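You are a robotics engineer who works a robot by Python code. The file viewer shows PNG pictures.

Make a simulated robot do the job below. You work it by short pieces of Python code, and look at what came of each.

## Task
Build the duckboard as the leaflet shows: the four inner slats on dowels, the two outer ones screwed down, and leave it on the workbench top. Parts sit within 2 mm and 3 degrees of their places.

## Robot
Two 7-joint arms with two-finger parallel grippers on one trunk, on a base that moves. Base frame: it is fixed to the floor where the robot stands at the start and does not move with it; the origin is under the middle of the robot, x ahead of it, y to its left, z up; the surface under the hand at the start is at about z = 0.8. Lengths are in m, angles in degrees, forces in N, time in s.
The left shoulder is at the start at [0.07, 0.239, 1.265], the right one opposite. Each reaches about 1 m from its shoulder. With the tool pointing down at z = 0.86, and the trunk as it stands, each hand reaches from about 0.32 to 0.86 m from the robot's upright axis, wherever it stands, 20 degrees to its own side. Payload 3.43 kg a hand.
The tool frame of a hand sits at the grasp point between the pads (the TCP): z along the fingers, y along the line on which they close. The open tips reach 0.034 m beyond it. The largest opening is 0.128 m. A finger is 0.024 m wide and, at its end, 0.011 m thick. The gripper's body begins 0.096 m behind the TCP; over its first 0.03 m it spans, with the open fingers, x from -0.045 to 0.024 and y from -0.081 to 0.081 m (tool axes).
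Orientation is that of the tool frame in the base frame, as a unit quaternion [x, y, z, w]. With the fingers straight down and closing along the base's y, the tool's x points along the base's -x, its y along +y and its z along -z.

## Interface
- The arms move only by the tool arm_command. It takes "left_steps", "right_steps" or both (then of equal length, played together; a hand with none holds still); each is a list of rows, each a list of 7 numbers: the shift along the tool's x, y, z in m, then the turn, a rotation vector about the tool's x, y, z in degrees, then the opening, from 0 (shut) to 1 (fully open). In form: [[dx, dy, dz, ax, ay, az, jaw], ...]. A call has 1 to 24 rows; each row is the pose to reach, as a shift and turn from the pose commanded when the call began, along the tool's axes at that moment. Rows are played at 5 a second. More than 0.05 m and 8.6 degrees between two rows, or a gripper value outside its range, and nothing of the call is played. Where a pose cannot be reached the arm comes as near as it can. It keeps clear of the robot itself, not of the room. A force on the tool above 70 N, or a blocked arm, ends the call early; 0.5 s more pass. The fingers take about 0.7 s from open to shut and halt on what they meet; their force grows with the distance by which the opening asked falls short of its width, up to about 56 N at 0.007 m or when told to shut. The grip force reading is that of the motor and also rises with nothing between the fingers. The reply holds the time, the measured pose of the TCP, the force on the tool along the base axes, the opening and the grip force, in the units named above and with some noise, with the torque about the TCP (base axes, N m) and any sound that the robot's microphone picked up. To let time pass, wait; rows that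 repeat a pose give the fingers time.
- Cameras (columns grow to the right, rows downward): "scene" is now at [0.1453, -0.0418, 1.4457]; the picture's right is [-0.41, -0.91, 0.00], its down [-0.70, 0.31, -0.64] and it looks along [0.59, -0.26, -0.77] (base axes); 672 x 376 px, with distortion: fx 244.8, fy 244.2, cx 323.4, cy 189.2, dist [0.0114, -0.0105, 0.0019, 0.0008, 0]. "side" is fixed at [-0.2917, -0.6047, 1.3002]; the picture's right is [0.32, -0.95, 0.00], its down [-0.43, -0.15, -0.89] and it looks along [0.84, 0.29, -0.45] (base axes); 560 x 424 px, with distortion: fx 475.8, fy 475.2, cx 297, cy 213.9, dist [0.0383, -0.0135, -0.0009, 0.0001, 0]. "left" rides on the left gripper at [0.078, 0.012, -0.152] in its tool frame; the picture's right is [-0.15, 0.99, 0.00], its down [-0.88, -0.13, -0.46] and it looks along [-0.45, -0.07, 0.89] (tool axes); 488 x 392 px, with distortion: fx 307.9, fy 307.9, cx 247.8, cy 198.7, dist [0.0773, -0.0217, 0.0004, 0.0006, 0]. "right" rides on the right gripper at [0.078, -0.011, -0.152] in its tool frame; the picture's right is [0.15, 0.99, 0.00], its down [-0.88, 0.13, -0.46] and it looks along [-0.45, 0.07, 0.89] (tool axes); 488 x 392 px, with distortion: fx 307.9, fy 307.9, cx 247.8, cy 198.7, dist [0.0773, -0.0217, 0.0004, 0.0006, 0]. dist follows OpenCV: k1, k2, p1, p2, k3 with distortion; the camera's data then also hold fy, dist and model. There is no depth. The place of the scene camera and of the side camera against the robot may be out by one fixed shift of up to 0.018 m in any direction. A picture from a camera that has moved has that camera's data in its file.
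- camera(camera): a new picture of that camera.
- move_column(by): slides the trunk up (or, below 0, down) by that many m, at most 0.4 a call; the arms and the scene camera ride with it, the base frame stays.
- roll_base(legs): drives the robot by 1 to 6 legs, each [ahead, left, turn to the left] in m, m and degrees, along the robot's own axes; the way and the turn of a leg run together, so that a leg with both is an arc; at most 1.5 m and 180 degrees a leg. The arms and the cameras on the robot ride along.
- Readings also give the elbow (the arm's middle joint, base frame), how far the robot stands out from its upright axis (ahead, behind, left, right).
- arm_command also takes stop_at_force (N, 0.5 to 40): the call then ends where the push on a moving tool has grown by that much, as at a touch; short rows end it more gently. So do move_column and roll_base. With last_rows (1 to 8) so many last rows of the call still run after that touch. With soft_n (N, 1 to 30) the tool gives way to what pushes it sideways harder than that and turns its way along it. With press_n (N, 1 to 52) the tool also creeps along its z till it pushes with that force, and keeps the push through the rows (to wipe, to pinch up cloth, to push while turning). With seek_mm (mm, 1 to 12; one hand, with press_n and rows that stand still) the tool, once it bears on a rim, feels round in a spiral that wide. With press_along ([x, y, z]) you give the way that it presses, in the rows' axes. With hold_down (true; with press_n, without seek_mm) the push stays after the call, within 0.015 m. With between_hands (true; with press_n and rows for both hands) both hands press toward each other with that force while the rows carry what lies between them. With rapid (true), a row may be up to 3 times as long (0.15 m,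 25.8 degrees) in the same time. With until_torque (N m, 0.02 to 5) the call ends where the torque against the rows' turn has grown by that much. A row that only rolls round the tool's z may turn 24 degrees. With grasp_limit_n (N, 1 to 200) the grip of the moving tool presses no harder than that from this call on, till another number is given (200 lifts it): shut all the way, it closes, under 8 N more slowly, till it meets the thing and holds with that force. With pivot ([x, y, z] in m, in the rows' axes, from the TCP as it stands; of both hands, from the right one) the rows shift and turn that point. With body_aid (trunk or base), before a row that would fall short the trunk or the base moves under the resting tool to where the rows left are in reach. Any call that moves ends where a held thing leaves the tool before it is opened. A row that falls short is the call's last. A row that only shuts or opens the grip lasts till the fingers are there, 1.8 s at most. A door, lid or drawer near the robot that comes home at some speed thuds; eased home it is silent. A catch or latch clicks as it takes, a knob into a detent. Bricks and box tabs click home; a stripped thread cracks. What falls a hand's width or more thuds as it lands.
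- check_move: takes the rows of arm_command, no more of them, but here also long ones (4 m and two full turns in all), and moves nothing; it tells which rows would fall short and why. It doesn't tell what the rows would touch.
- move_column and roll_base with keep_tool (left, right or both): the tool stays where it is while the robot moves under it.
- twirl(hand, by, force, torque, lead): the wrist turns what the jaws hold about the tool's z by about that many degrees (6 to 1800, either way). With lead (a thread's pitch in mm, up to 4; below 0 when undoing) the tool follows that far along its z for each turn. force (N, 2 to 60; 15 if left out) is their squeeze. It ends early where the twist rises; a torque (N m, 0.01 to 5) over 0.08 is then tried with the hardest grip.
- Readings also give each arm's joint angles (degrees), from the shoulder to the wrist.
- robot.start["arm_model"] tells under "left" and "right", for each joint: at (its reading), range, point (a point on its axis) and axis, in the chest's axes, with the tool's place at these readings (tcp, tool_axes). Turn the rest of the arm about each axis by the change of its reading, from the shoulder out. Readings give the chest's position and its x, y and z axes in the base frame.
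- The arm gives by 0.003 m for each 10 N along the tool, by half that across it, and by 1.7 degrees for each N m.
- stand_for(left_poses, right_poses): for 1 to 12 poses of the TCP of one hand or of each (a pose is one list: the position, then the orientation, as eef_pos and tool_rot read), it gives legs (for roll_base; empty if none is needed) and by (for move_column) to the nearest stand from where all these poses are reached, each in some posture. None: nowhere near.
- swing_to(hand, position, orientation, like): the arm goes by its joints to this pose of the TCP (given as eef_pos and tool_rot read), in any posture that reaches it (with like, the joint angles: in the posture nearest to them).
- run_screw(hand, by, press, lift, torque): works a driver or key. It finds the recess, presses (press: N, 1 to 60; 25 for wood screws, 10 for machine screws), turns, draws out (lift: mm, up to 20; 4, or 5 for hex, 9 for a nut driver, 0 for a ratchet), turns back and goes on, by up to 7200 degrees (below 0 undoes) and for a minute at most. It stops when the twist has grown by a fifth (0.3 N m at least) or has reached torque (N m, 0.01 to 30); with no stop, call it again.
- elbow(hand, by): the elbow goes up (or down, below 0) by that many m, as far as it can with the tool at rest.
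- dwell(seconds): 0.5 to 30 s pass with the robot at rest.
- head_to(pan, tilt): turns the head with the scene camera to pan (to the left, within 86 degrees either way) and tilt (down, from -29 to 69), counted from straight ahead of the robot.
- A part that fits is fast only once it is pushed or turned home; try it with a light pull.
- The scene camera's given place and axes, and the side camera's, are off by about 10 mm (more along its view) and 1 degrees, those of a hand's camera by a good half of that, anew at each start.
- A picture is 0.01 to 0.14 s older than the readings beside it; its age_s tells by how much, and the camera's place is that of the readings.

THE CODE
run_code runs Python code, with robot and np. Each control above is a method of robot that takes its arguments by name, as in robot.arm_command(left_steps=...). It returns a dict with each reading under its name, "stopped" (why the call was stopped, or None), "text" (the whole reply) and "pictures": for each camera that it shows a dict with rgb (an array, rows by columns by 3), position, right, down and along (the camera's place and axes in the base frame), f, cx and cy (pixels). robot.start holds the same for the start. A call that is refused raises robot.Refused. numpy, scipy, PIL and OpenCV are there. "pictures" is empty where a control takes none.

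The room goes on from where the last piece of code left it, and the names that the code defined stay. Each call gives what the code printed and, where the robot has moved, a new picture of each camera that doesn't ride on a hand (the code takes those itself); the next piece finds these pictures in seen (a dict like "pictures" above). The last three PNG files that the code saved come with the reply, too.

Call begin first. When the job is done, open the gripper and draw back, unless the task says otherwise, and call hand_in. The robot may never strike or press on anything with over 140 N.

Request:
begin()

```text
The code runs in /workdir/runs/start0.
clock: 0.0
left_eef_pos: [0.5183, 0.0734, 1.0926]
left_tool_rot: [0.0, 1.0, 0.001, -0.001]
left_wrist_force: [-0.1, 0.1, 0.2]
left_wrist_torque: [0.03, -0.01, 0.01]
left_width: 0.1279
left_gripper_force: 0.0
left_joint angles: [127.3, 18.4, -127.7, 114.3, 117.2, -57.1, 75.7]
left_elbow: [0.4117, 0.3523, 1.5009]
right_eef_pos: [0.4922, -0.4016, 1.1101]
right_tool_rot: [0.0, 1.0, 0.001, -0.001]
right_wrist_force: [-0.1, 0.4, -0.1]
right_wrist_torque: [0.01, -0.03, 0.02]
right_width: 0.1278
right_gripper_force: 0.2
right_joint angles: [77.5, 67.5, -60.0, 118.3, -85.5, 108.3, -129.7]
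right_elbow: [0.2576, -0.6238, 1.2409]
trunk travel left (down, up): [-0.745, 0.195]
robot x, y, heading: [0.0007, 0.0036, 0.1]
stands out: [0.566, 0.299, 0.426, 0.708]
chest position: [0.005, -0.0024, 1.2651]
chest axes: [[1.0, 0.0, -0.0037], [0.0, 1.0, 0.0014], [0.0037, -0.0014, 1.0]]
head pan, tilt: [-23.9, 49.9]
at 0 s; pictures: scene, side
```

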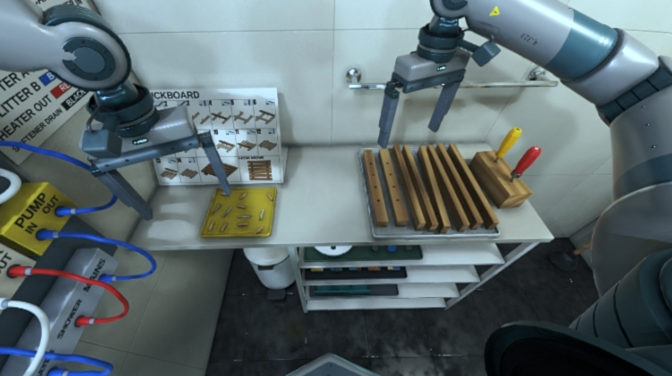

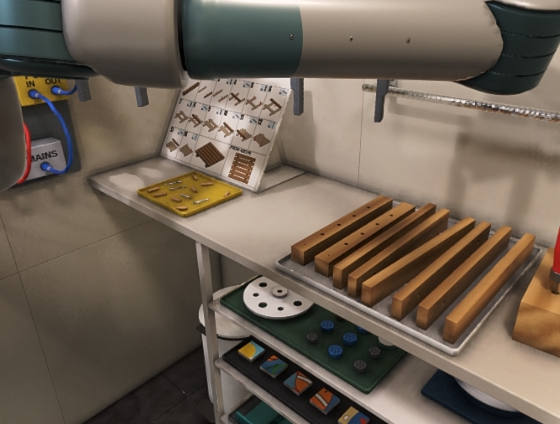

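```python
import numpy as np, cv2
from PIL import Image
print(robot.start.keys())
print(robot.start['arm_model'])
for c in ['left','right']:
    r=robot.camera(camera=c)
    print(r['text'])
    p=r['pictures'][c]
    print({k:v for k,v in p.items() if k!='rgb'})
    Image.fromarray(p['rgb']).resize((976,784),Image.LANCZOS).save(c+'.png')
print({k:v for k,v in robot.start['pictures']['scene'].items() if k!='rgb'})
```

```text
dict_keys(['stopped', 'text', 'clock', 'left_eef_pos', 'left_tool_rot', 'left_wrist_force', 'left_wrist_torque', 'left_width', 'left_gripper_force', 'left_joint angles', 'left_elbow', 'right_eef_pos', 'right_tool_rot', 'right_wrist_force', 'right_wrist_torque', 'right_width', 'right_gripper_force', 'right_joint angles', 'right_elbow', 'trunk travel left (down, up)', 'robot x, y, heading', 'stands out', 'chest position', 'chest axes', 'head pan, tilt', 'pictures', 'arm_model'])
{'left': {'at': [127.34, 18.37, -127.74, 114.28, 117.25, -57.08, 75.7], 'range': [[-66.0, 170.0], [-23.0, 147.0], [-147.0, 147.0], [2.0, 144.0], [-164.0, 164.0], [-115.0, 115.0], [-172.0, 172.0]], 'point': [[0.0653, 0.165, 0.0004], [0.0653, 0.2412, 0.0003], [0.162, 0.2818, 0.0745], [0.4063, 0.352, 0.237], [0.459, 0.2636, 0.1915], [0.5073, 0.0772, 0.0678], [0.5076, 0.0771, 0.0128]], 'axis': [[0.0, -1.0, 0.0014], [-0.6094, 0.0011, 0.7928], [-0.7524, -0.316, -0.5779], [0.329, 0.5799, -0.7453], [-0.2108, 0.8144, 0.5406], [-0.969, -0.247, -0.0056], [-0.0063, 0.0018, 1.0]], 'slides': [False, False, False, False, False, False, False], 'tcp': [0.5088, 0.0768, -0.1682], 'tool_axes': [[-1.0, 0.0, -0.0063], [0.0, 1.0, -0.0018], [0.0063, -0.0018, -1.0]]}, 'right': {'at': [77.45, 67.51, -59.98, 118.3, -85.53, 108.35, -129.74], 'range': [[-66.0, 170.0], [-23.0, 147.0], [-147.0, 147.0], [2.0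, 144.0], [-164.0, 164.0], [-115.0, 115.0], [-172.0, 172.0]], 'point': [[0.0653, -0.1615, 0.0008], [0.0653, -0.2377, 0.0009], [0.1134, -0.3565, -0.0094], [0.2544, -0.6227, -0.0232], [0.3441, -0.5655, 0.0136], [0.4826, -0.3984, 0.0863], [0.4829, -0.3985, 0.0313]], 'axis': [[0.0, -1.0, 0.0014], [-0.2137, -0.0013, -0.9769], [0.3737, -0.9241, -0.0805], [-0.2665, -0.1901, 0.9449], [0.6051, 0.7301, 0.3176], [-0.7687, 0.6396, -0.0058], [0.0063, -0.0015, -1.0]], 'slides': [False, False, False, False, False, False, False], 'tcp': [0.4841, -0.3988, -0.1497], 'tool_axes': [[-1.0, 0.0004, -0.0063], [0.0004, 1.0, -0.0015], [0.0063, -0.0015, -1.0]]}}
taken
{'position': array([0.4402, 0.086 , 1.2448]), 'right': array([0.1462, 0.9892, 0.    ]), 'down': array([ 0.8812, -0.1302,  0.4544]), 'along': array([ 0.4496, -0.0664, -0.8908]), 'f': 307.9, 'cx': 247.8, 'cy': 198.7, 'fy': 307.9, 'dist': array([ 0.0773, -0.0217,  0.0004,  0.0006,  0.    ]), 'model': 'radial', 'age_s': 0.045}
taken
{'position': array([ 0.4162, -0.4122,  1.2626]), 'right': array([-1.451e-01,  9.894e-01,  3.000e-04]), 'down': array([0.881 , 0.129 , 0.4552]), 'along': array([ 0.4504,  0.0664, -0.8903]), 'f': 307.9, 'cx': 247.8, 'cy': 198.7, 'fy': 307.9, 'dist': array([ 0.0773, -0.0217,  0.0004,  0.0006,  0.    ]), 'model': 'radial', 'age_s': 0.025}
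{'position': array([ 0.1453, -0.0418,  1.4457]), 'right': array([-4.051e-01, -9.143e-01,  2.000e-04]), 'down': array([-0.7019,  0.3108, -0.6409]), 'along': array([ 0.5859, -0.2598, -0.7676]), 'f': 244.8, 'cx': 323.4, 'cy': 189.2, 'fy': 244.2, 'dist': array([ 0.0114, -0.0105,  0.0019,  0.0008,  0.    ]), 'model': 'radial', 'age_s': 0.039}
at 0 s; pictures: left.png, right.png
```

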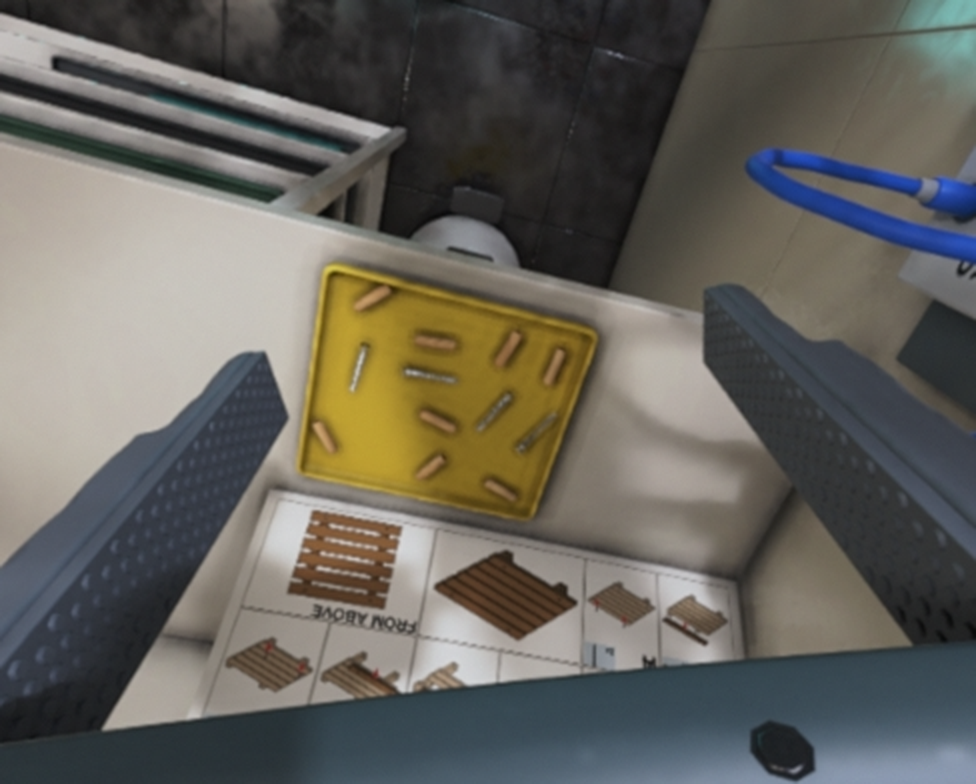

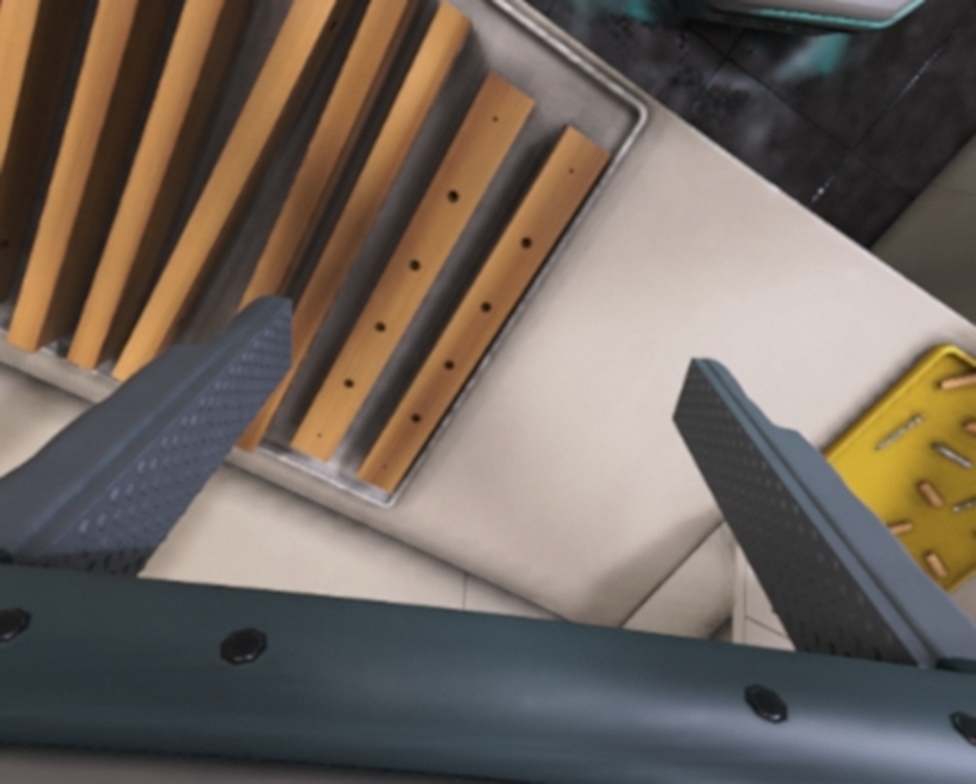

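```python
from scipy.spatial.transform import Rotation as Rot
import time
np.set_printoptions(precision=4,suppress=True,linewidth=160)
LAST={'r':robot.start}
def K_of(p): return np.array([[p['f'],0,p['cx']],[0,p.get('fy',p['f']),p['cy']],[0,0,1.]])
def Rc_of(p): return np.array([p['right'],p['down'],p['along']]).T
def ray(p,uv):
    uv=np.array(uv,float).reshape(-1,1,2)
    n=cv2.undistortPoints(uv,K_of(p),np.array(p['dist'],float)).reshape(-1,2)
    d=np.c_[n,np.ones(len(n))]@Rc_of(p).T
    return d/np.linalg.norm(d,axis=1)[:,None]
def bp(p,uv,z):
    d=ray(p,uv); o=np.array(p['position'])
    t=(z-o[2])/d[:,2]
    out=o+d*t[:,None]
    return out[0] if np.ndim(uv)==1 else out
def proj(p,X):
    X=np.array(X,float); one=X.ndim==1
    Xc=(X.reshape(-1,3)-np.array(p['position']))@Rc_of(p)
    uv,_=cv2.projectPoints(Xc,np.zeros(3),np.zeros(3),K_of(p),np.array(p['dist'],float))
    uv=uv.reshape(-1,2)
    return uv[0] if one else uv
def tri(obs):
    A=np.zeros((3,3));b=np.zeros(3);rs=[]
    for p,uv in obs:
        d=ray(p,uv)[0];o=np.array(p['position']);M=np.eye(3)-np.outer(d,d);A+=M;b+=M@o;rs.append((M,o))
    X=np.linalg.solve(A,b)
    return X,[round(float(np.linalg.norm(M@(X-o))),4) for M,o in rs]
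def save(img,name,s=2,crop=None):
    if isinstance(img,dict): img=img['rgb']
    if crop is not None: img=img[crop[1]:crop[3],crop[0]:crop[2]]
    im=Image.fromarray(np.ascontiguousarray(img)); im=im.resize((int(im.width*s),int(im.height*s)),Image.BICUBIC); im.save(name+'.png')
def cam(c):
    return robot.camera(camera=c)['pictures'][c]
S0=robot.start['pictures']['scene']; D0=robot.start['pictures']['side']
L0=cam('left');R0=cam('right')
for n,uv in dict(front_left=(130,248),front_right=(553,238),back_mid=(330,146),leaf_bl=(156,185),leaf_br=(283,182),tray_fl=(200,236),tray_fr=(271,236),tray_br=(277,186),ptray_fl=(372,238),ptray_fr=(501,236),ptray_bl=(360,148)).items():
    print(n,bp(S0,uv,0.8))
print(tri([(S0,(283,182)),(D0,(257,192))]))
print(tri([(S0,(277,88)),(D0,(291,89))]))
print(tri([(S0,(156,185)),(D0,(160,155))]))
print(tri([(S0,(271,236)),(D0,(184,216)),(L0,(165,133))]))
print(tri([(S0,(372,238)),(D0,(275,264)),(R0,(323,55))]))
save(S0,'scene',3,(130,60,400,260)); save(D0,'side',5,(140,60,320,230))
```

```text
front_left [0.6626 0.3336 0.8   ]
front_right [ 0.1953 -0.8017  0.8   ]
back_mid [ 0.8355 -0.3769  0.8   ]
leaf_bl [0.8927 0.2647 0.8   ]
leaf_br [ 0.7261 -0.1436  0.8   ]
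tray_fl [0.6212 0.1465 0.8   ]
tray_fr [ 0.5357 -0.0453  0.8   ]
tray_br [ 0.7168 -0.1188  0.8   ]
ptray_fl [ 0.4091 -0.3151  0.8   ]
ptray_fr [ 0.2619 -0.6668  0.8   ]
ptray_bl [ 0.7758 -0.4814  0.8   ]
(array([ 0.7271, -0.1448,  0.8015]), [0.0021, 0.0021])
(array([ 0.8656, -0.1992,  1.0519]), [0.0147, 0.0147])
(array([0.911 , 0.2677, 0.7893]), [0.0052, 0.0052])
(array([ 0.5369, -0.0471,  0.8073]), [0.005, 0.0024, 0.0027])
(array([ 0.416 , -0.3137,  0.8058]), [0.0086, 0.0046, 0.006])
at 0 s; pictures: scene.png, side.png
```

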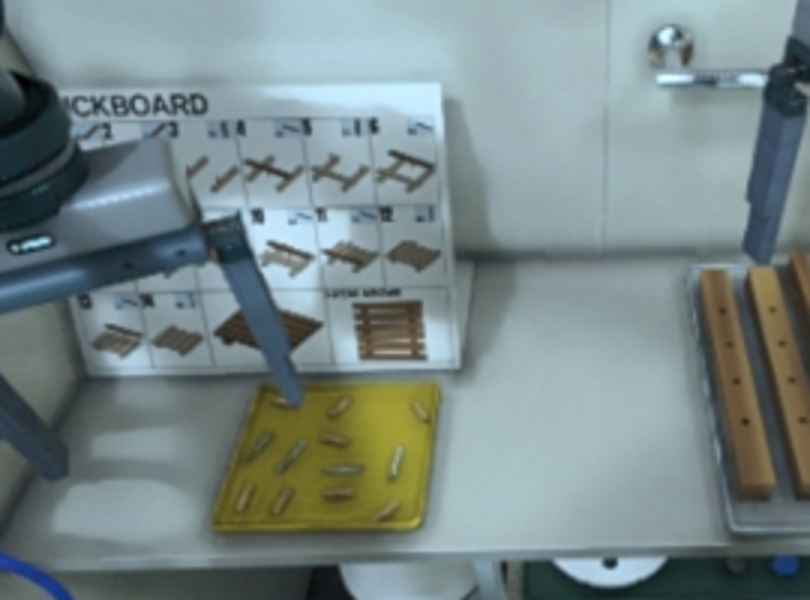

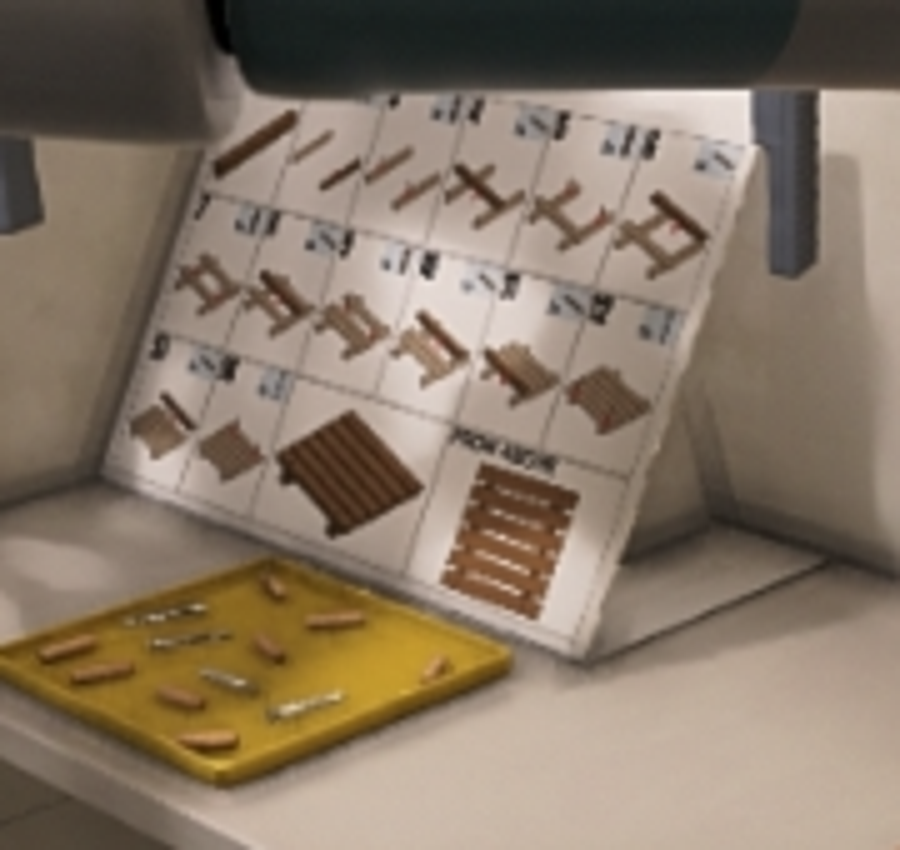

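```python
TH=np.radians(-22.4)
U=np.array([np.cos(TH),np.sin(TH),0]);V=np.array([-np.sin(TH),np.cos(TH),0]);Z=np.array([0,0,1.])
B=np.array([U,V,Z]).T
def W(u,v,z): return B@np.array([u,v,z],float)
def bench(X): return np.array(X)@B
def Rdown(yaw=0,tilt=0,roll=0):
    # yaw (deg, about z, from the bench's u); tilt: fingers lean toward the heading; 
    R0=Rot.from_matrix(np.array([[-1,0,0],[0,1,0],[0,0,-1.]]))
    return Rot.from_euler('z',TH+np.radians(yaw))*Rot.from_euler('y',-tilt,degrees=True)*Rot.from_euler('x',roll,degrees=True)*R0
JAW={'left':1.0,'right':1.0}
def upd(r): LAST['r']=r; return r
def pose(h,r=None):
    r=r or LAST['r']; return np.array(r[h+'_eef_pos']),Rot.from_quat(r[h+'_tool_rot'])
CMD={h:pose(h) for h in ['left','right']}
def rows_to(h,pos,R,jaw,step=0.04,astep=7.5,base=None,nmin=1):
    p0,R0=base or CMD[h]
    dp=R0.inv().apply(np.array(pos)-p0); rv=(R0.inv()*R).as_rotvec(degrees=True)
    n=int(max(nmin,np.ceil(np.linalg.norm(dp)/step),np.ceil(np.linalg.norm(rv)/astep)))
    return [list(map(float,np.r_[dp*i/n,rv*i/n,jaw])) for i in range(1,n+1)]
def brief(r,h):
    p,R=pose(h,r)
    print(f"t={r['clock']:.1f} {h} uvz={bench(p)} F={np.array(r[h+'_wrist_force'])} T={np.array(r[h+'_wrist_torque'])} w={r[h+'_width']:.4f} g={r[h+'_gripper_force']} stop={r['stopped']}")
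def move(h,pos=None,R=None,jaw=None,step=0.04,astep=7.5,hold=0,quiet=False,nmin=1,**kw):
    if pos is None: pos=CMD[h][0]
    if R is None: R=CMD[h][1]
    if jaw is None: jaw=JAW[h]
    pos=np.array(pos,float)
    while True:
        rows=rows_to(h,pos,R,jaw,step,astep,nmin=nmin)
        full=len(rows)+hold<=24
        if full: rows=rows+[rows[-1]]*hold
        else: rows=rows[:min(24,max(1,len(rows)-1))]
        r=upd(robot.arm_command(**{h+'_steps':rows},**kw)); JAW[h]=jaw
        p0,R0=CMD[h]
        tgt=(p0+R0.apply(rows[-1][:3]),R0*Rot.from_rotvec(rows[-1][3:6],degrees=True))
        pm,Rm=pose(h,r)
        err=np.linalg.norm(pm-tgt[0]); aerr=np.degrees((Rm.inv()*tgt[1]).magnitude())
        if r['stopped'] or kw.get('press_n') or kw.get('soft_n') or err>0.012:
            CMD[h]=(pm,Rm)
            if not quiet or r['stopped'] is None: print('  note:',r['text'].split('\n')[0][:300],'err',round(err,4))
            break
        CMD[h]=tgt
        if full: break
    if not quiet: brief(r,h)
    return r
def check(h,pos,R):
    rows=rows_to(h,pos,R,JAW[h],step=0.2,astep=30)
    r=robot.check_move(**{h+'_steps':rows}); print(r['text']); return r
for h in CMD: print(h,bench(CMD[h][0]))
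# leaflet plane
def campose_for(h,campos,R):
    off=np.array([0.078,0.012 if h=='left' else -0.011,-0.152]); return np.array(campos)-R.apply(off)
nrm=W(-0.86,0,0.51)
c=W(0.80,0.365,0.925)
R=Rdown(0,35)
p=campose_for('left',c+nrm*0.36+Z*0.03,R); print(bench(p))
check('left',p,R)
for uv in [(46,182),(100,205),(150,262),(85,160)]:
    print(bench(bp(S0,uv,1.1)),bench(bp(S0,uv,1.0)))
print(tri([(S0,(58,212)),(D0,(50,92))]))
```

```text
left [0.4512 0.2654 1.0926]
right [ 0.6081 -0.1837  1.1101]
[0.6415 0.353  1.0588]
every row is in reach
[0.4718 0.5357 1.1   ] [0.5649 0.6858 1.    ]
[0.4138 0.4002 1.1   ] [0.4901 0.5111 1.    ]
[0.3062 0.2678 1.1   ] [0.3513 0.3404 1.    ]
[0.5308 0.4956 1.1   ] [0.6409 0.6342 1.    ]
(array([0.6129, 0.3298, 1.0437]), [0.0006, 0.0006])
at 0 s; pictures: scene, side
```

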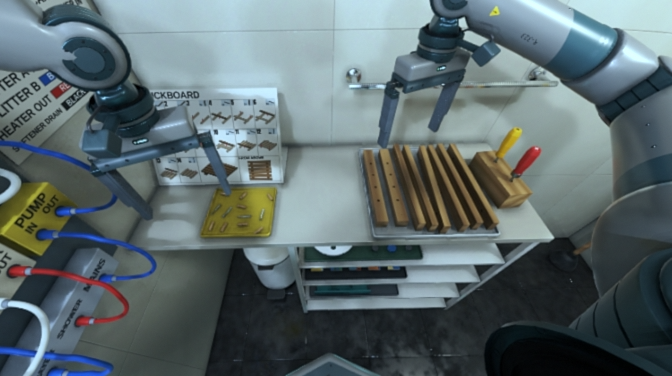

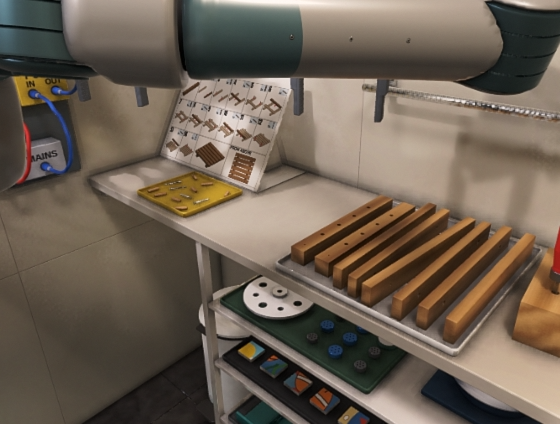

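```python
views=[]
for pan,tilt in [(35,15),(-80,35),(40,55)]:
    upd(robot.head_to(pan=pan,tilt=tilt)); p=cam('scene'); views.append(p)
for i,p in enumerate(views): save(p,f'v{i}',1.6)
upd(robot.head_to(pan=-22,tilt=50))
```

```text
at 8 s; pictures: scene, side, v0.png, v1.png, v2.png
```

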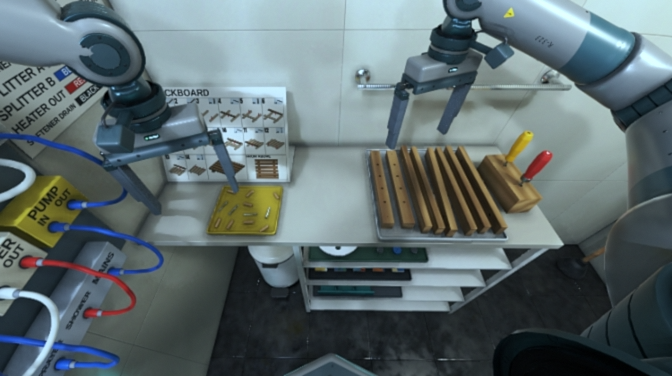

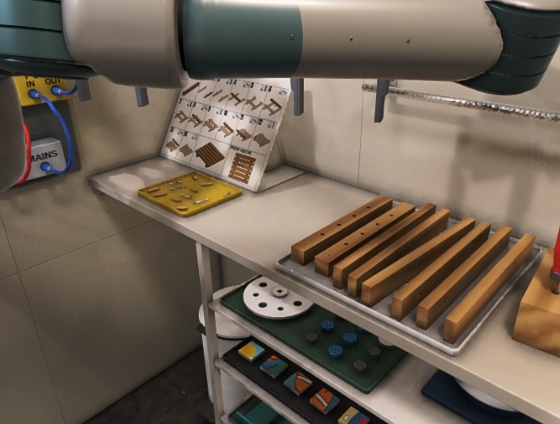

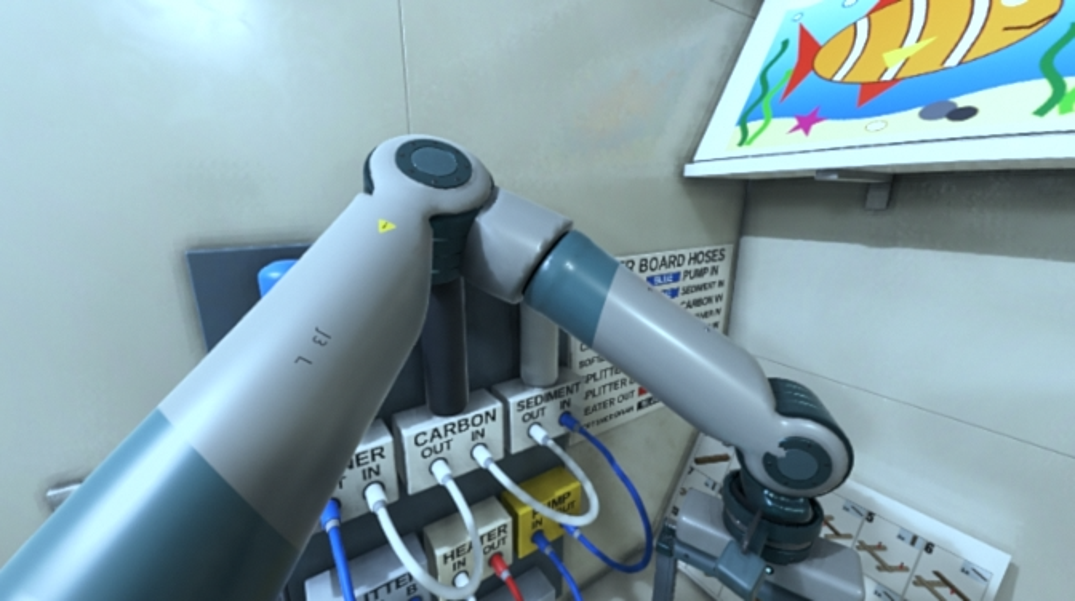

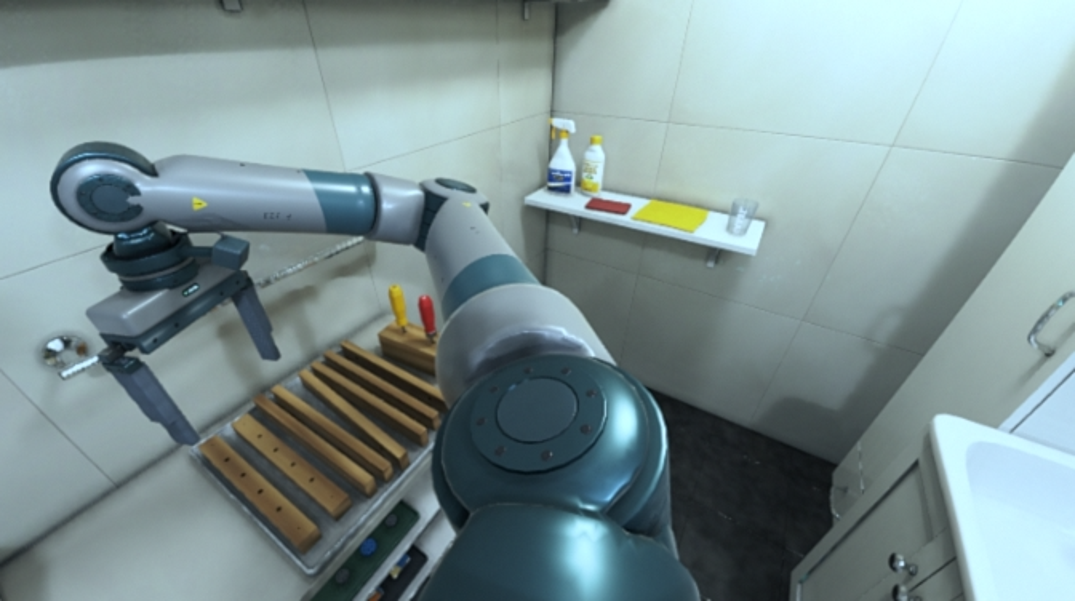

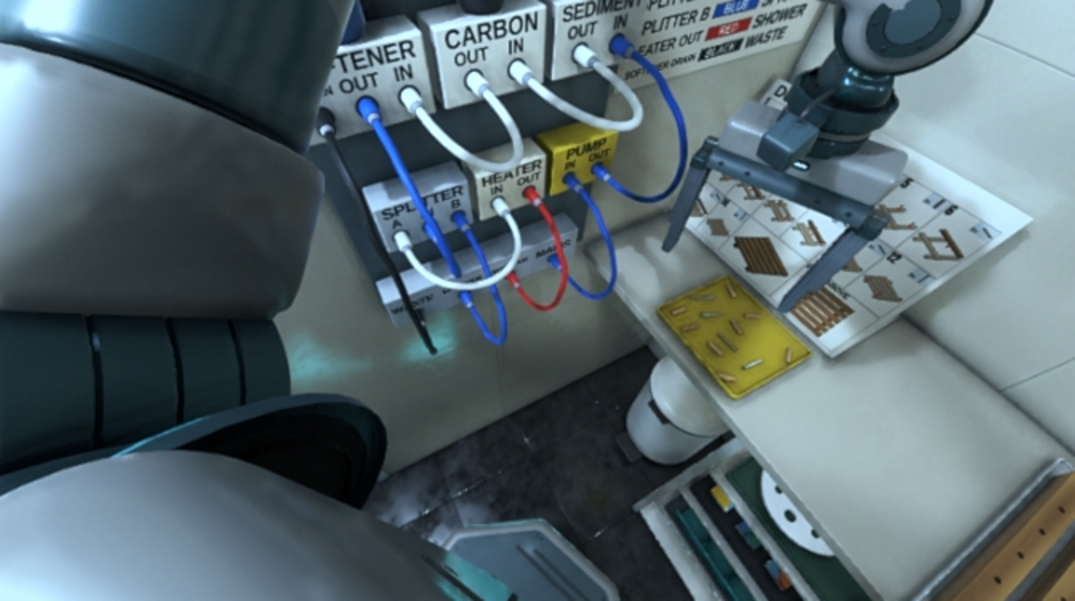

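```python
p=views[1]
for n,uv,z in [('wallfloor1',(650,388),0),('wallfloor2',(835,465),0),('vanity',(790,598),0),('sinkcorner',(935,417),0.85),('sink2',(965,598),0.85),('tall',(838,520),0)]:
    print(n,bench(bp(p,np.array(uv)/1.6,z)))
p=views[2]
for n,uv,z in [('lwall',(385,478),0),('lwall2',(640,348),0),('shelfleg',(760,598),0),('base',(545,522),0.25),('bin',(660,463),0)]:
    print(n,bench(bp(p,np.array(uv)/1.6,z)))
print(bench(bp(S0,(305,311),0)),bench(bp(S0,(446,309),0)))
print(bench(tri([(views[2],(685/1.6,150/1.6)),(S0,(113,192))])[0]))
print(LAST['r']['text'])
```

```text
wallfloor1 [ 0.2777 -1.5785  0.    ]
wallfloor2 [-0.4894 -1.5731 -0.    ]
vanity [-0.3599 -0.9441  0.    ]
sinkcorner [-0.3118 -0.9411  0.85  ]
sink2 [-0.2913 -0.569   0.85  ]
tall [-0.4943 -1.3144  0.    ]
lwall [-0.1818  0.5556  0.    ]
lwall2 [0.8968 0.5524 0.    ]
shelfleg [ 0.6929 -0.2698  0.    ]
base [0.2103 0.1736 0.25  ]
bin [0.6772 0.1599 0.    ]
[0.4989 0.1072 0.    ] [ 0.4905 -0.6591  0.    ]
[0.35   0.282  1.2274]
clock: 8.2
left_eef_pos: [0.5184, 0.0731, 1.0929]
left_tool_rot: [0.0, 1.0, 0.001, -0.001]
left_wrist_force: [0.3, -0.3, 0.1]
left_wrist_torque: [0.02, -0.02, -0.03]
left_width: 0.1279
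left_gripper_force: 0.0
left_joint angles: [127.3, 18.3, -127.7, 114.2, 117.4, -57.2, 75.6]
left_elbow: [0.4117, 0.3523, 1.5009]
right_eef_pos: [0.4923, -0.4019, 1.1098]
right_tool_rot: [0.0, 1.0, 0.001, -0.001]
right_wrist_force: [-0.3, -0.1, 0.8]
right_wrist_torque: [0.04, 0.0, 0.01]
right_width: 0.1278
right_gripper_force: 0.1
right_joint angles: [77.4, 67.5, -60.0, 118.2, -85.5, 108.3, -129.8]
right_elbow: [0.2579, -0.6248, 1.2403]
trunk travel left (down, up): [-0.745, 0.195]
robot x, y, heading: [0.0007, 0.0036, 0.1]
stands out: [0.567, 0.299, 0.426, 0.708]
chest position: [0.005, -0.0024, 1.2651]
chest axes: [[1.0, 0.0, -0.0037], [0.0, 1.0, 0.0014], [0.0037, -0.0014, 1.0]]
head pan, tilt: [-22.1, 49.9]
at 8 s; pictures: none, as the robot has not moved
```

```python
move('right',CMD['right'][0]+Z*0.06)
r=upd(robot.roll_base(legs=[[0,0,-22.4],[0.08,-0.10,0]])); print(r['text'])
def resync():
    for h in CMD: CMD[h]=pose(h)
upd(robot.head_to(pan=0,tilt=52)); resync()
for h in CMD: print(h,bench(CMD[h][0]),bench(LAST['r'][h+'_elbow']))
```

```text
t=9.8 right uvz=[ 0.6078 -0.1832  1.1702] F=[-1.  -0.5 -0.1] T=[0.02 0.03 0.  ] w=0.1278 g=0.1 stop=None
clock: 13.1
left_eef_pos: [0.5417, -0.2526, 1.0937]
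left_tool_rot: [0.195, 0.981, 0.001, -0.001]
left_wrist_force: [0.4, 0.1, -0.3]
left_wrist_torque: [-0.01, 0.0, -0.02]
left_width: 0.1279
left_gripper_force: 0.0
left_joint angles: [127.2, 18.3, -127.8, 114.3, 117.1, -57.0, 75.8]
left_elbow: [0.5521, 0.0428, 1.5007]
right_eef_pos: [0.3362, -0.6798, 1.172]
right_tool_rot: [0.195, 0.981, 0.002, -0.001]
right_wrist_force: [0.0, 0.0, -0.1]
right_wrist_torque: [-0.02, 0.0, 0.01]
right_width: 0.1278
right_gripper_force: 0.1
right_joint angles: [92.4, 67.0, -69.0, 115.7, -78.6, 110.3, -129.0]
right_elbow: [0.0405, -0.7998, 1.2864]
trunk travel left (down, up): [-0.747, 0.193]
robot x, y, heading: [0.0349, -0.1279, -22.4]
stands out: [0.566, 0.299, 0.427, 0.703]
chest position: [0.0384, -0.1255, 1.2661]
chest axes: [[0.9241, -0.3822, -0.0033], [0.3822, 0.9241, 0.0008], [0.0027, -0.002, 1.0]]
head pan, tilt: [-22.1, 49.9]
left [ 0.5956 -0.0284  1.0935] [0.4941 0.25   1.5007]
right [ 0.571  -0.5016  1.1717] [ 0.3422 -0.724   1.2864]
at 14 s; pictures: scene, side
```

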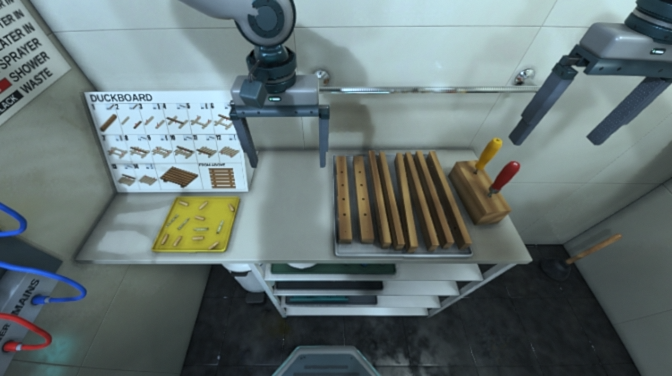

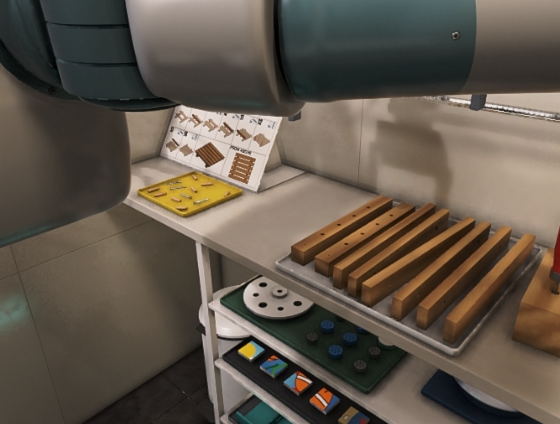

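```python
def el(h): 
    e=bench(LAST['r'][h+'_elbow']); print('  elbow',e,LAST['r'][h+'_joint angles']); return e
move('left',W(0.60,0.12,1.08),Rdown(5,20)); el('left')
move('left',W(0.63,0.22,1.06),Rdown(10,35)); el('left')
p=cam('left'); A1=p
Image.fromarray(p['rgb'][::-1,::-1]).resize((1464,1176),Image.BICUBIC).save('left.png')
```

```text
t=15.7 left uvz=[0.5996 0.1213 1.0805] F=[-0.2  0.  -0.1] T=[ 0.   -0.01  0.01] w=0.1279 g=0.0 stop=None
  elbow [0.4332 0.4179 1.4273] [122.6, 44.3, -124.1, 134.0, 78.6, -67.3, 94.1]
  note: clock: 16.8 err 0.0678
t=16.8 left uvz=[0.6129 0.1556 1.0725] F=[ 0.2 -1.2  0.4] T=[ 0.03 -0.02  0.01] w=0.1279 g=0.2 stop=stopped in row 3 (left hand): the arm was blocked (forearm on something outside); the commanded pose is now the measured one
  elbow [0.4115 0.4517 1.3979] [120.2, 50.4, -124.0, 135.8, 69.6, -70.0, 94.6]
at 17 s; pictures: scene, side, left.png
```

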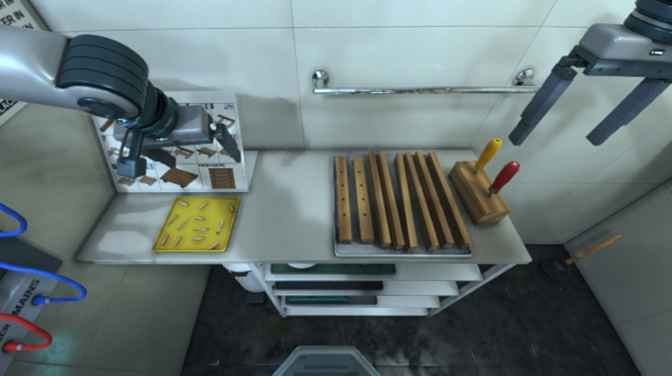

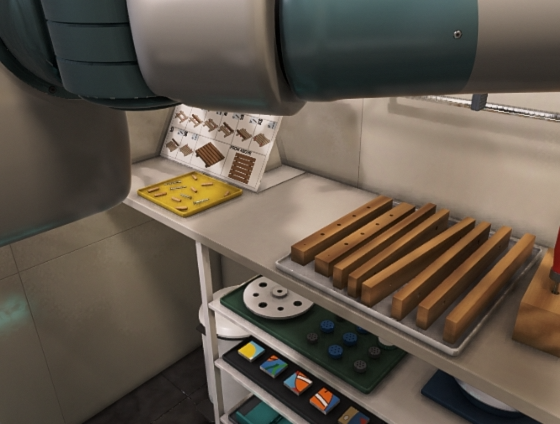

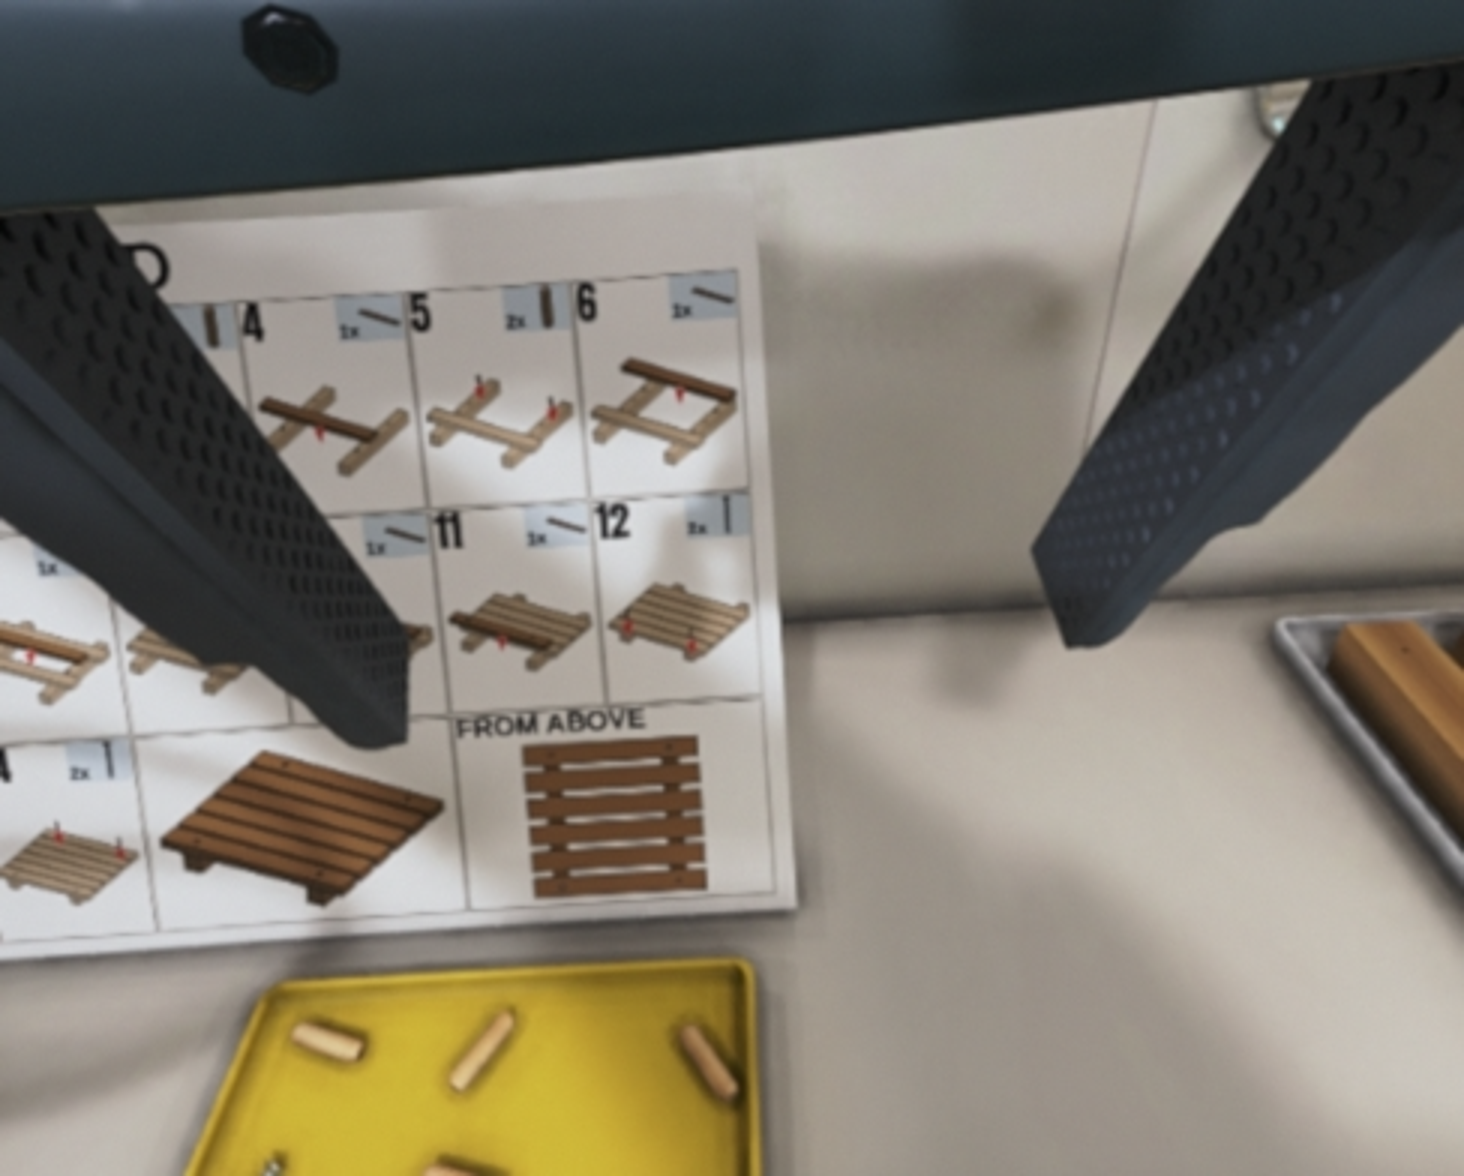

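```python
move('left',W(0.60,0.08,1.08),Rdown(5,20)); el('left')
r=upd(robot.roll_base(legs=[[0.0,-0.12,0]])); resync(); print(r['robot x, y, heading'],r['stopped']); el('left'); el('right')
upd(robot.head_to(pan=55,tilt=20)); p=cam('scene'); save(p,'v0',1.8)
upd(robot.head_to(pan=-86,tilt=50)); p=cam('scene'); save(p,'v1',1.8); VR=p
upd(robot.head_to(pan=0,tilt=52)); resync()
```

```text
t=17.7 left uvz=[0.5972 0.0822 1.0794] F=[ 0.4 -0.3 -0.5] T=[-0.01 -0.02 -0.01] w=0.1279 g=0.0 stop=None
  elbow [0.4625 0.3875 1.4236] [119.3, 39.3, -119.4, 133.9, 78.3, -69.8, 99.9]
[-0.0091, -0.2331, -22.5] None
  elbow [0.4659 0.2713 1.4251] [119.2, 39.2, -119.4, 133.6, 78.5, -69.9, 99.6]
  elbow [ 0.3425 -0.8427  1.2878] [92.3, 67.0, -69.0, 115.7, -78.7, 110.1, -129.1]
at 26 s; pictures: scene, side, v0.png, v1.png
```

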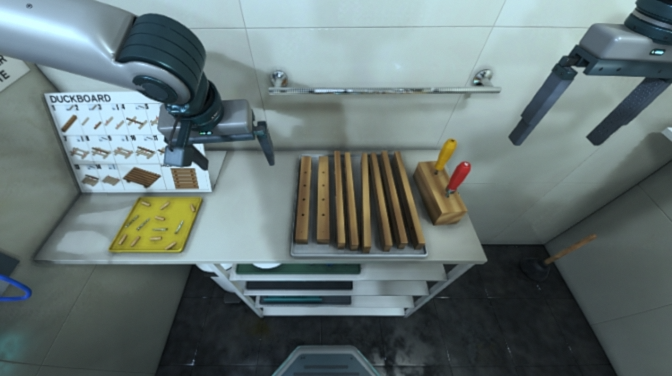

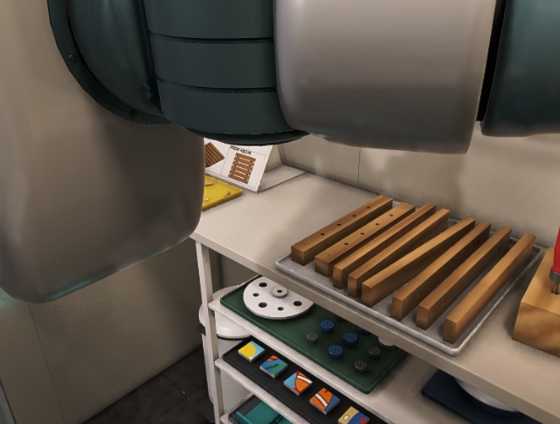

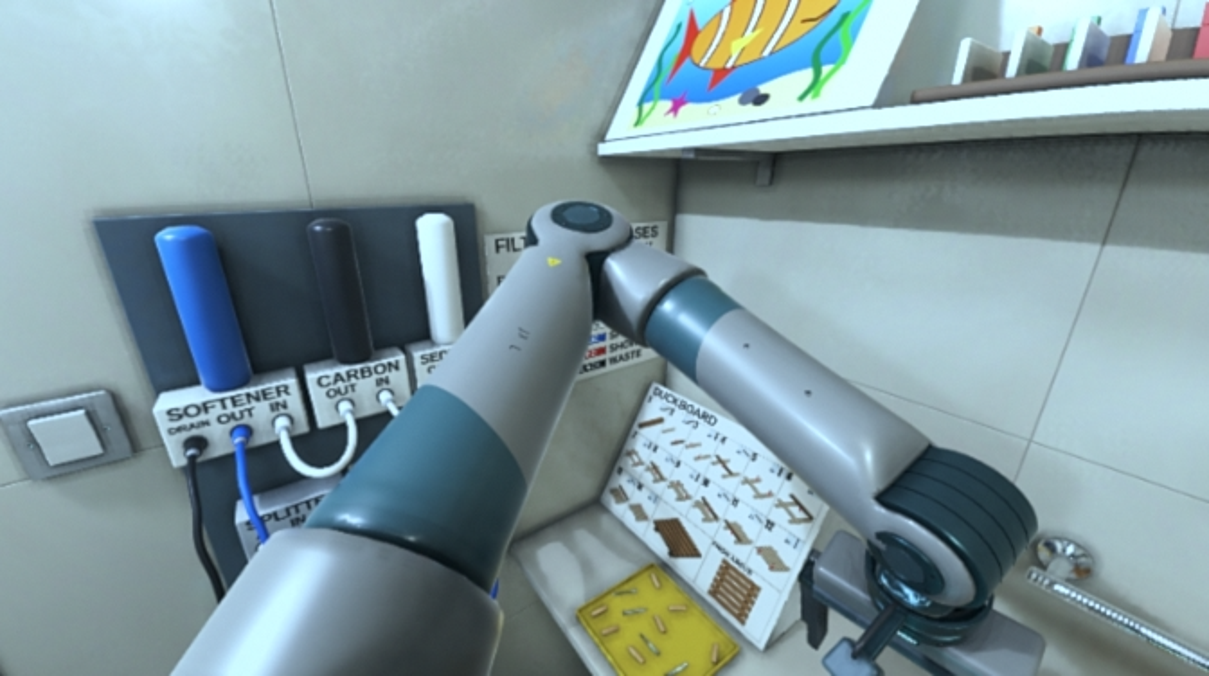

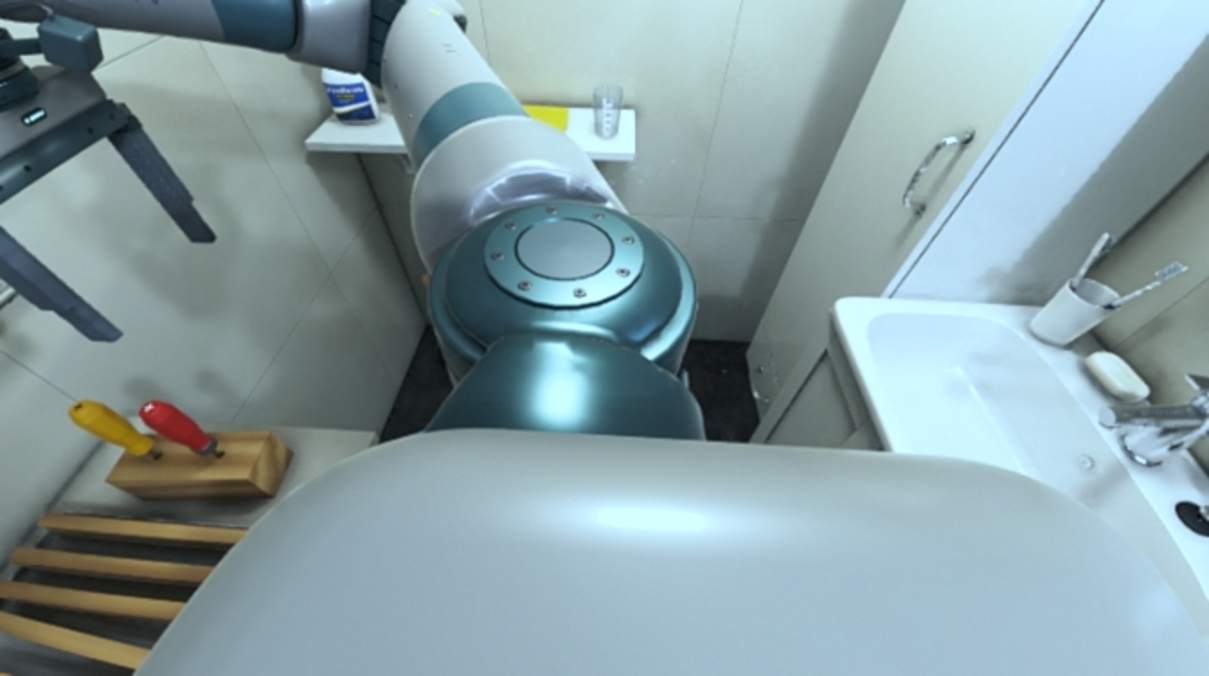

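```python
AM=robot.start['arm_model']
def chest(r=None):
    r=r or LAST['r']; return np.array(r['chest position']),np.array(r['chest axes'])
def fk(h,q,r=None):
    m=AM[h]; T=np.eye(4); pts=[]
    for i in range(7):
        a=np.array(m['axis'][i]);a=a/np.linalg.norm(a);pt=np.array(m['point'][i])
        pts.append((T@np.r_[pt,1])[:3])
        Ri=Rot.from_rotvec(a*np.radians(q[i]-m['at'][i])).as_matrix()
        Ti=np.eye(4);Ti[:3,:3]=Ri;Ti[:3,3]=pt-Ri@pt;T=T@Ti
    c,A=chest(r); A=A.T
    tcp=c+A@(T@np.r_[m['tcp'],1])[:3]
    Rm=A@T[:3,:3]@np.array(m['tool_axes']).T
    return tcp,Rot.from_matrix(Rm),[c+A@p for p in pts]
for h in CMD:
    t,R,pts=fk(h,LAST['r'][h+'_joint angles']); print(t-pose(h)[0],np.degrees((R.inv()*pose(h)[1]).magnitude()),pts[3]-np.array(LAST['r'][h+'_elbow']))
def gmove(h,pos=None,R=None,jaw=None,seg=0.06,aseg=15,quiet=False,lim=0.34):
    if pos is None: pos=CMD[h][0]
    if R is None: R=CMD[h][1]
    pos=np.array(pos,float)
    for it in range(60):
        p0,R0=CMD[h]; e=bench(LAST['r'][h+'_elbow'])
        if h=='left' and e[1]>lim:
            r=upd(robot.elbow(hand=h,by=0.05 if e[2]>1.15 else -0.05)); e2=bench(r[h+'_elbow']); print('  elbow moved',e,'->',e2)
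            if e2[1]>0.39: print('ABORT elbow'); return None
            e=e2
        d=np.linalg.norm(pos-p0); rv=(R0.inv()*R).as_rotvec(degrees=True); a=np.linalg.norm(rv)
        sg,asg=seg,aseg
        if h=='left':
            room=0.41-e[1]; sg=np.clip(room/1.5,0.02,0.25); asg=np.clip(room*200,6,45)
        else: sg,asg=0.4,60
        f=min(1,sg/max(d,1e-9),asg/max(a,1e-9))
        r=move(h,p0+(pos-p0)*f,R0*Rot.from_rotvec(rv*f,degrees=True),jaw,quiet=True)
        if r['stopped'] or np.linalg.norm(CMD[h][0]-(p0+(pos-p0)*f))>0.005: print('ABORT',r['stopped']); brief(r,h); return None
        if f==1: break
    if not quiet: brief(r,h); el(h)
    return r
gmove('left',W(0.66,0.24,1.04),Rdown(30,35))
p=cam('left'); A2=p
def show(p,name='left',s=3): Image.fromarray(p['rgb'][::-1,::-1]).resize((int(488*s),int(392*s)),Image.BICUBIC).save(name+'.png')
show(p)
```

```text
[-0.0038  0.0029  0.0025] 0.27198702335650077 [-0.0029 -0.0001 -0.0013]
[-0.0033  0.0039  0.0028] 0.2000221525104955 [ 0.001   0.0029 -0.0006]
  elbow moved [0.3849 0.3627 1.3679] -> [0.3906 0.3467 1.4184]
  elbow moved [0.3685 0.3751 1.3793] -> [0.3715 0.3526 1.429 ]
  elbow moved [0.3515 0.3802 1.3857] -> [0.3518 0.3718 1.41  ]
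  elbow moved [0.3373 0.3885 1.3826] -> [0.344  0.3817 1.3984]
  elbow moved [0.3322 0.3945 1.3804] -> [0.336  0.3915 1.386 ]
ABORT elbow
at 37 s; pictures: scene, side, left.png
```

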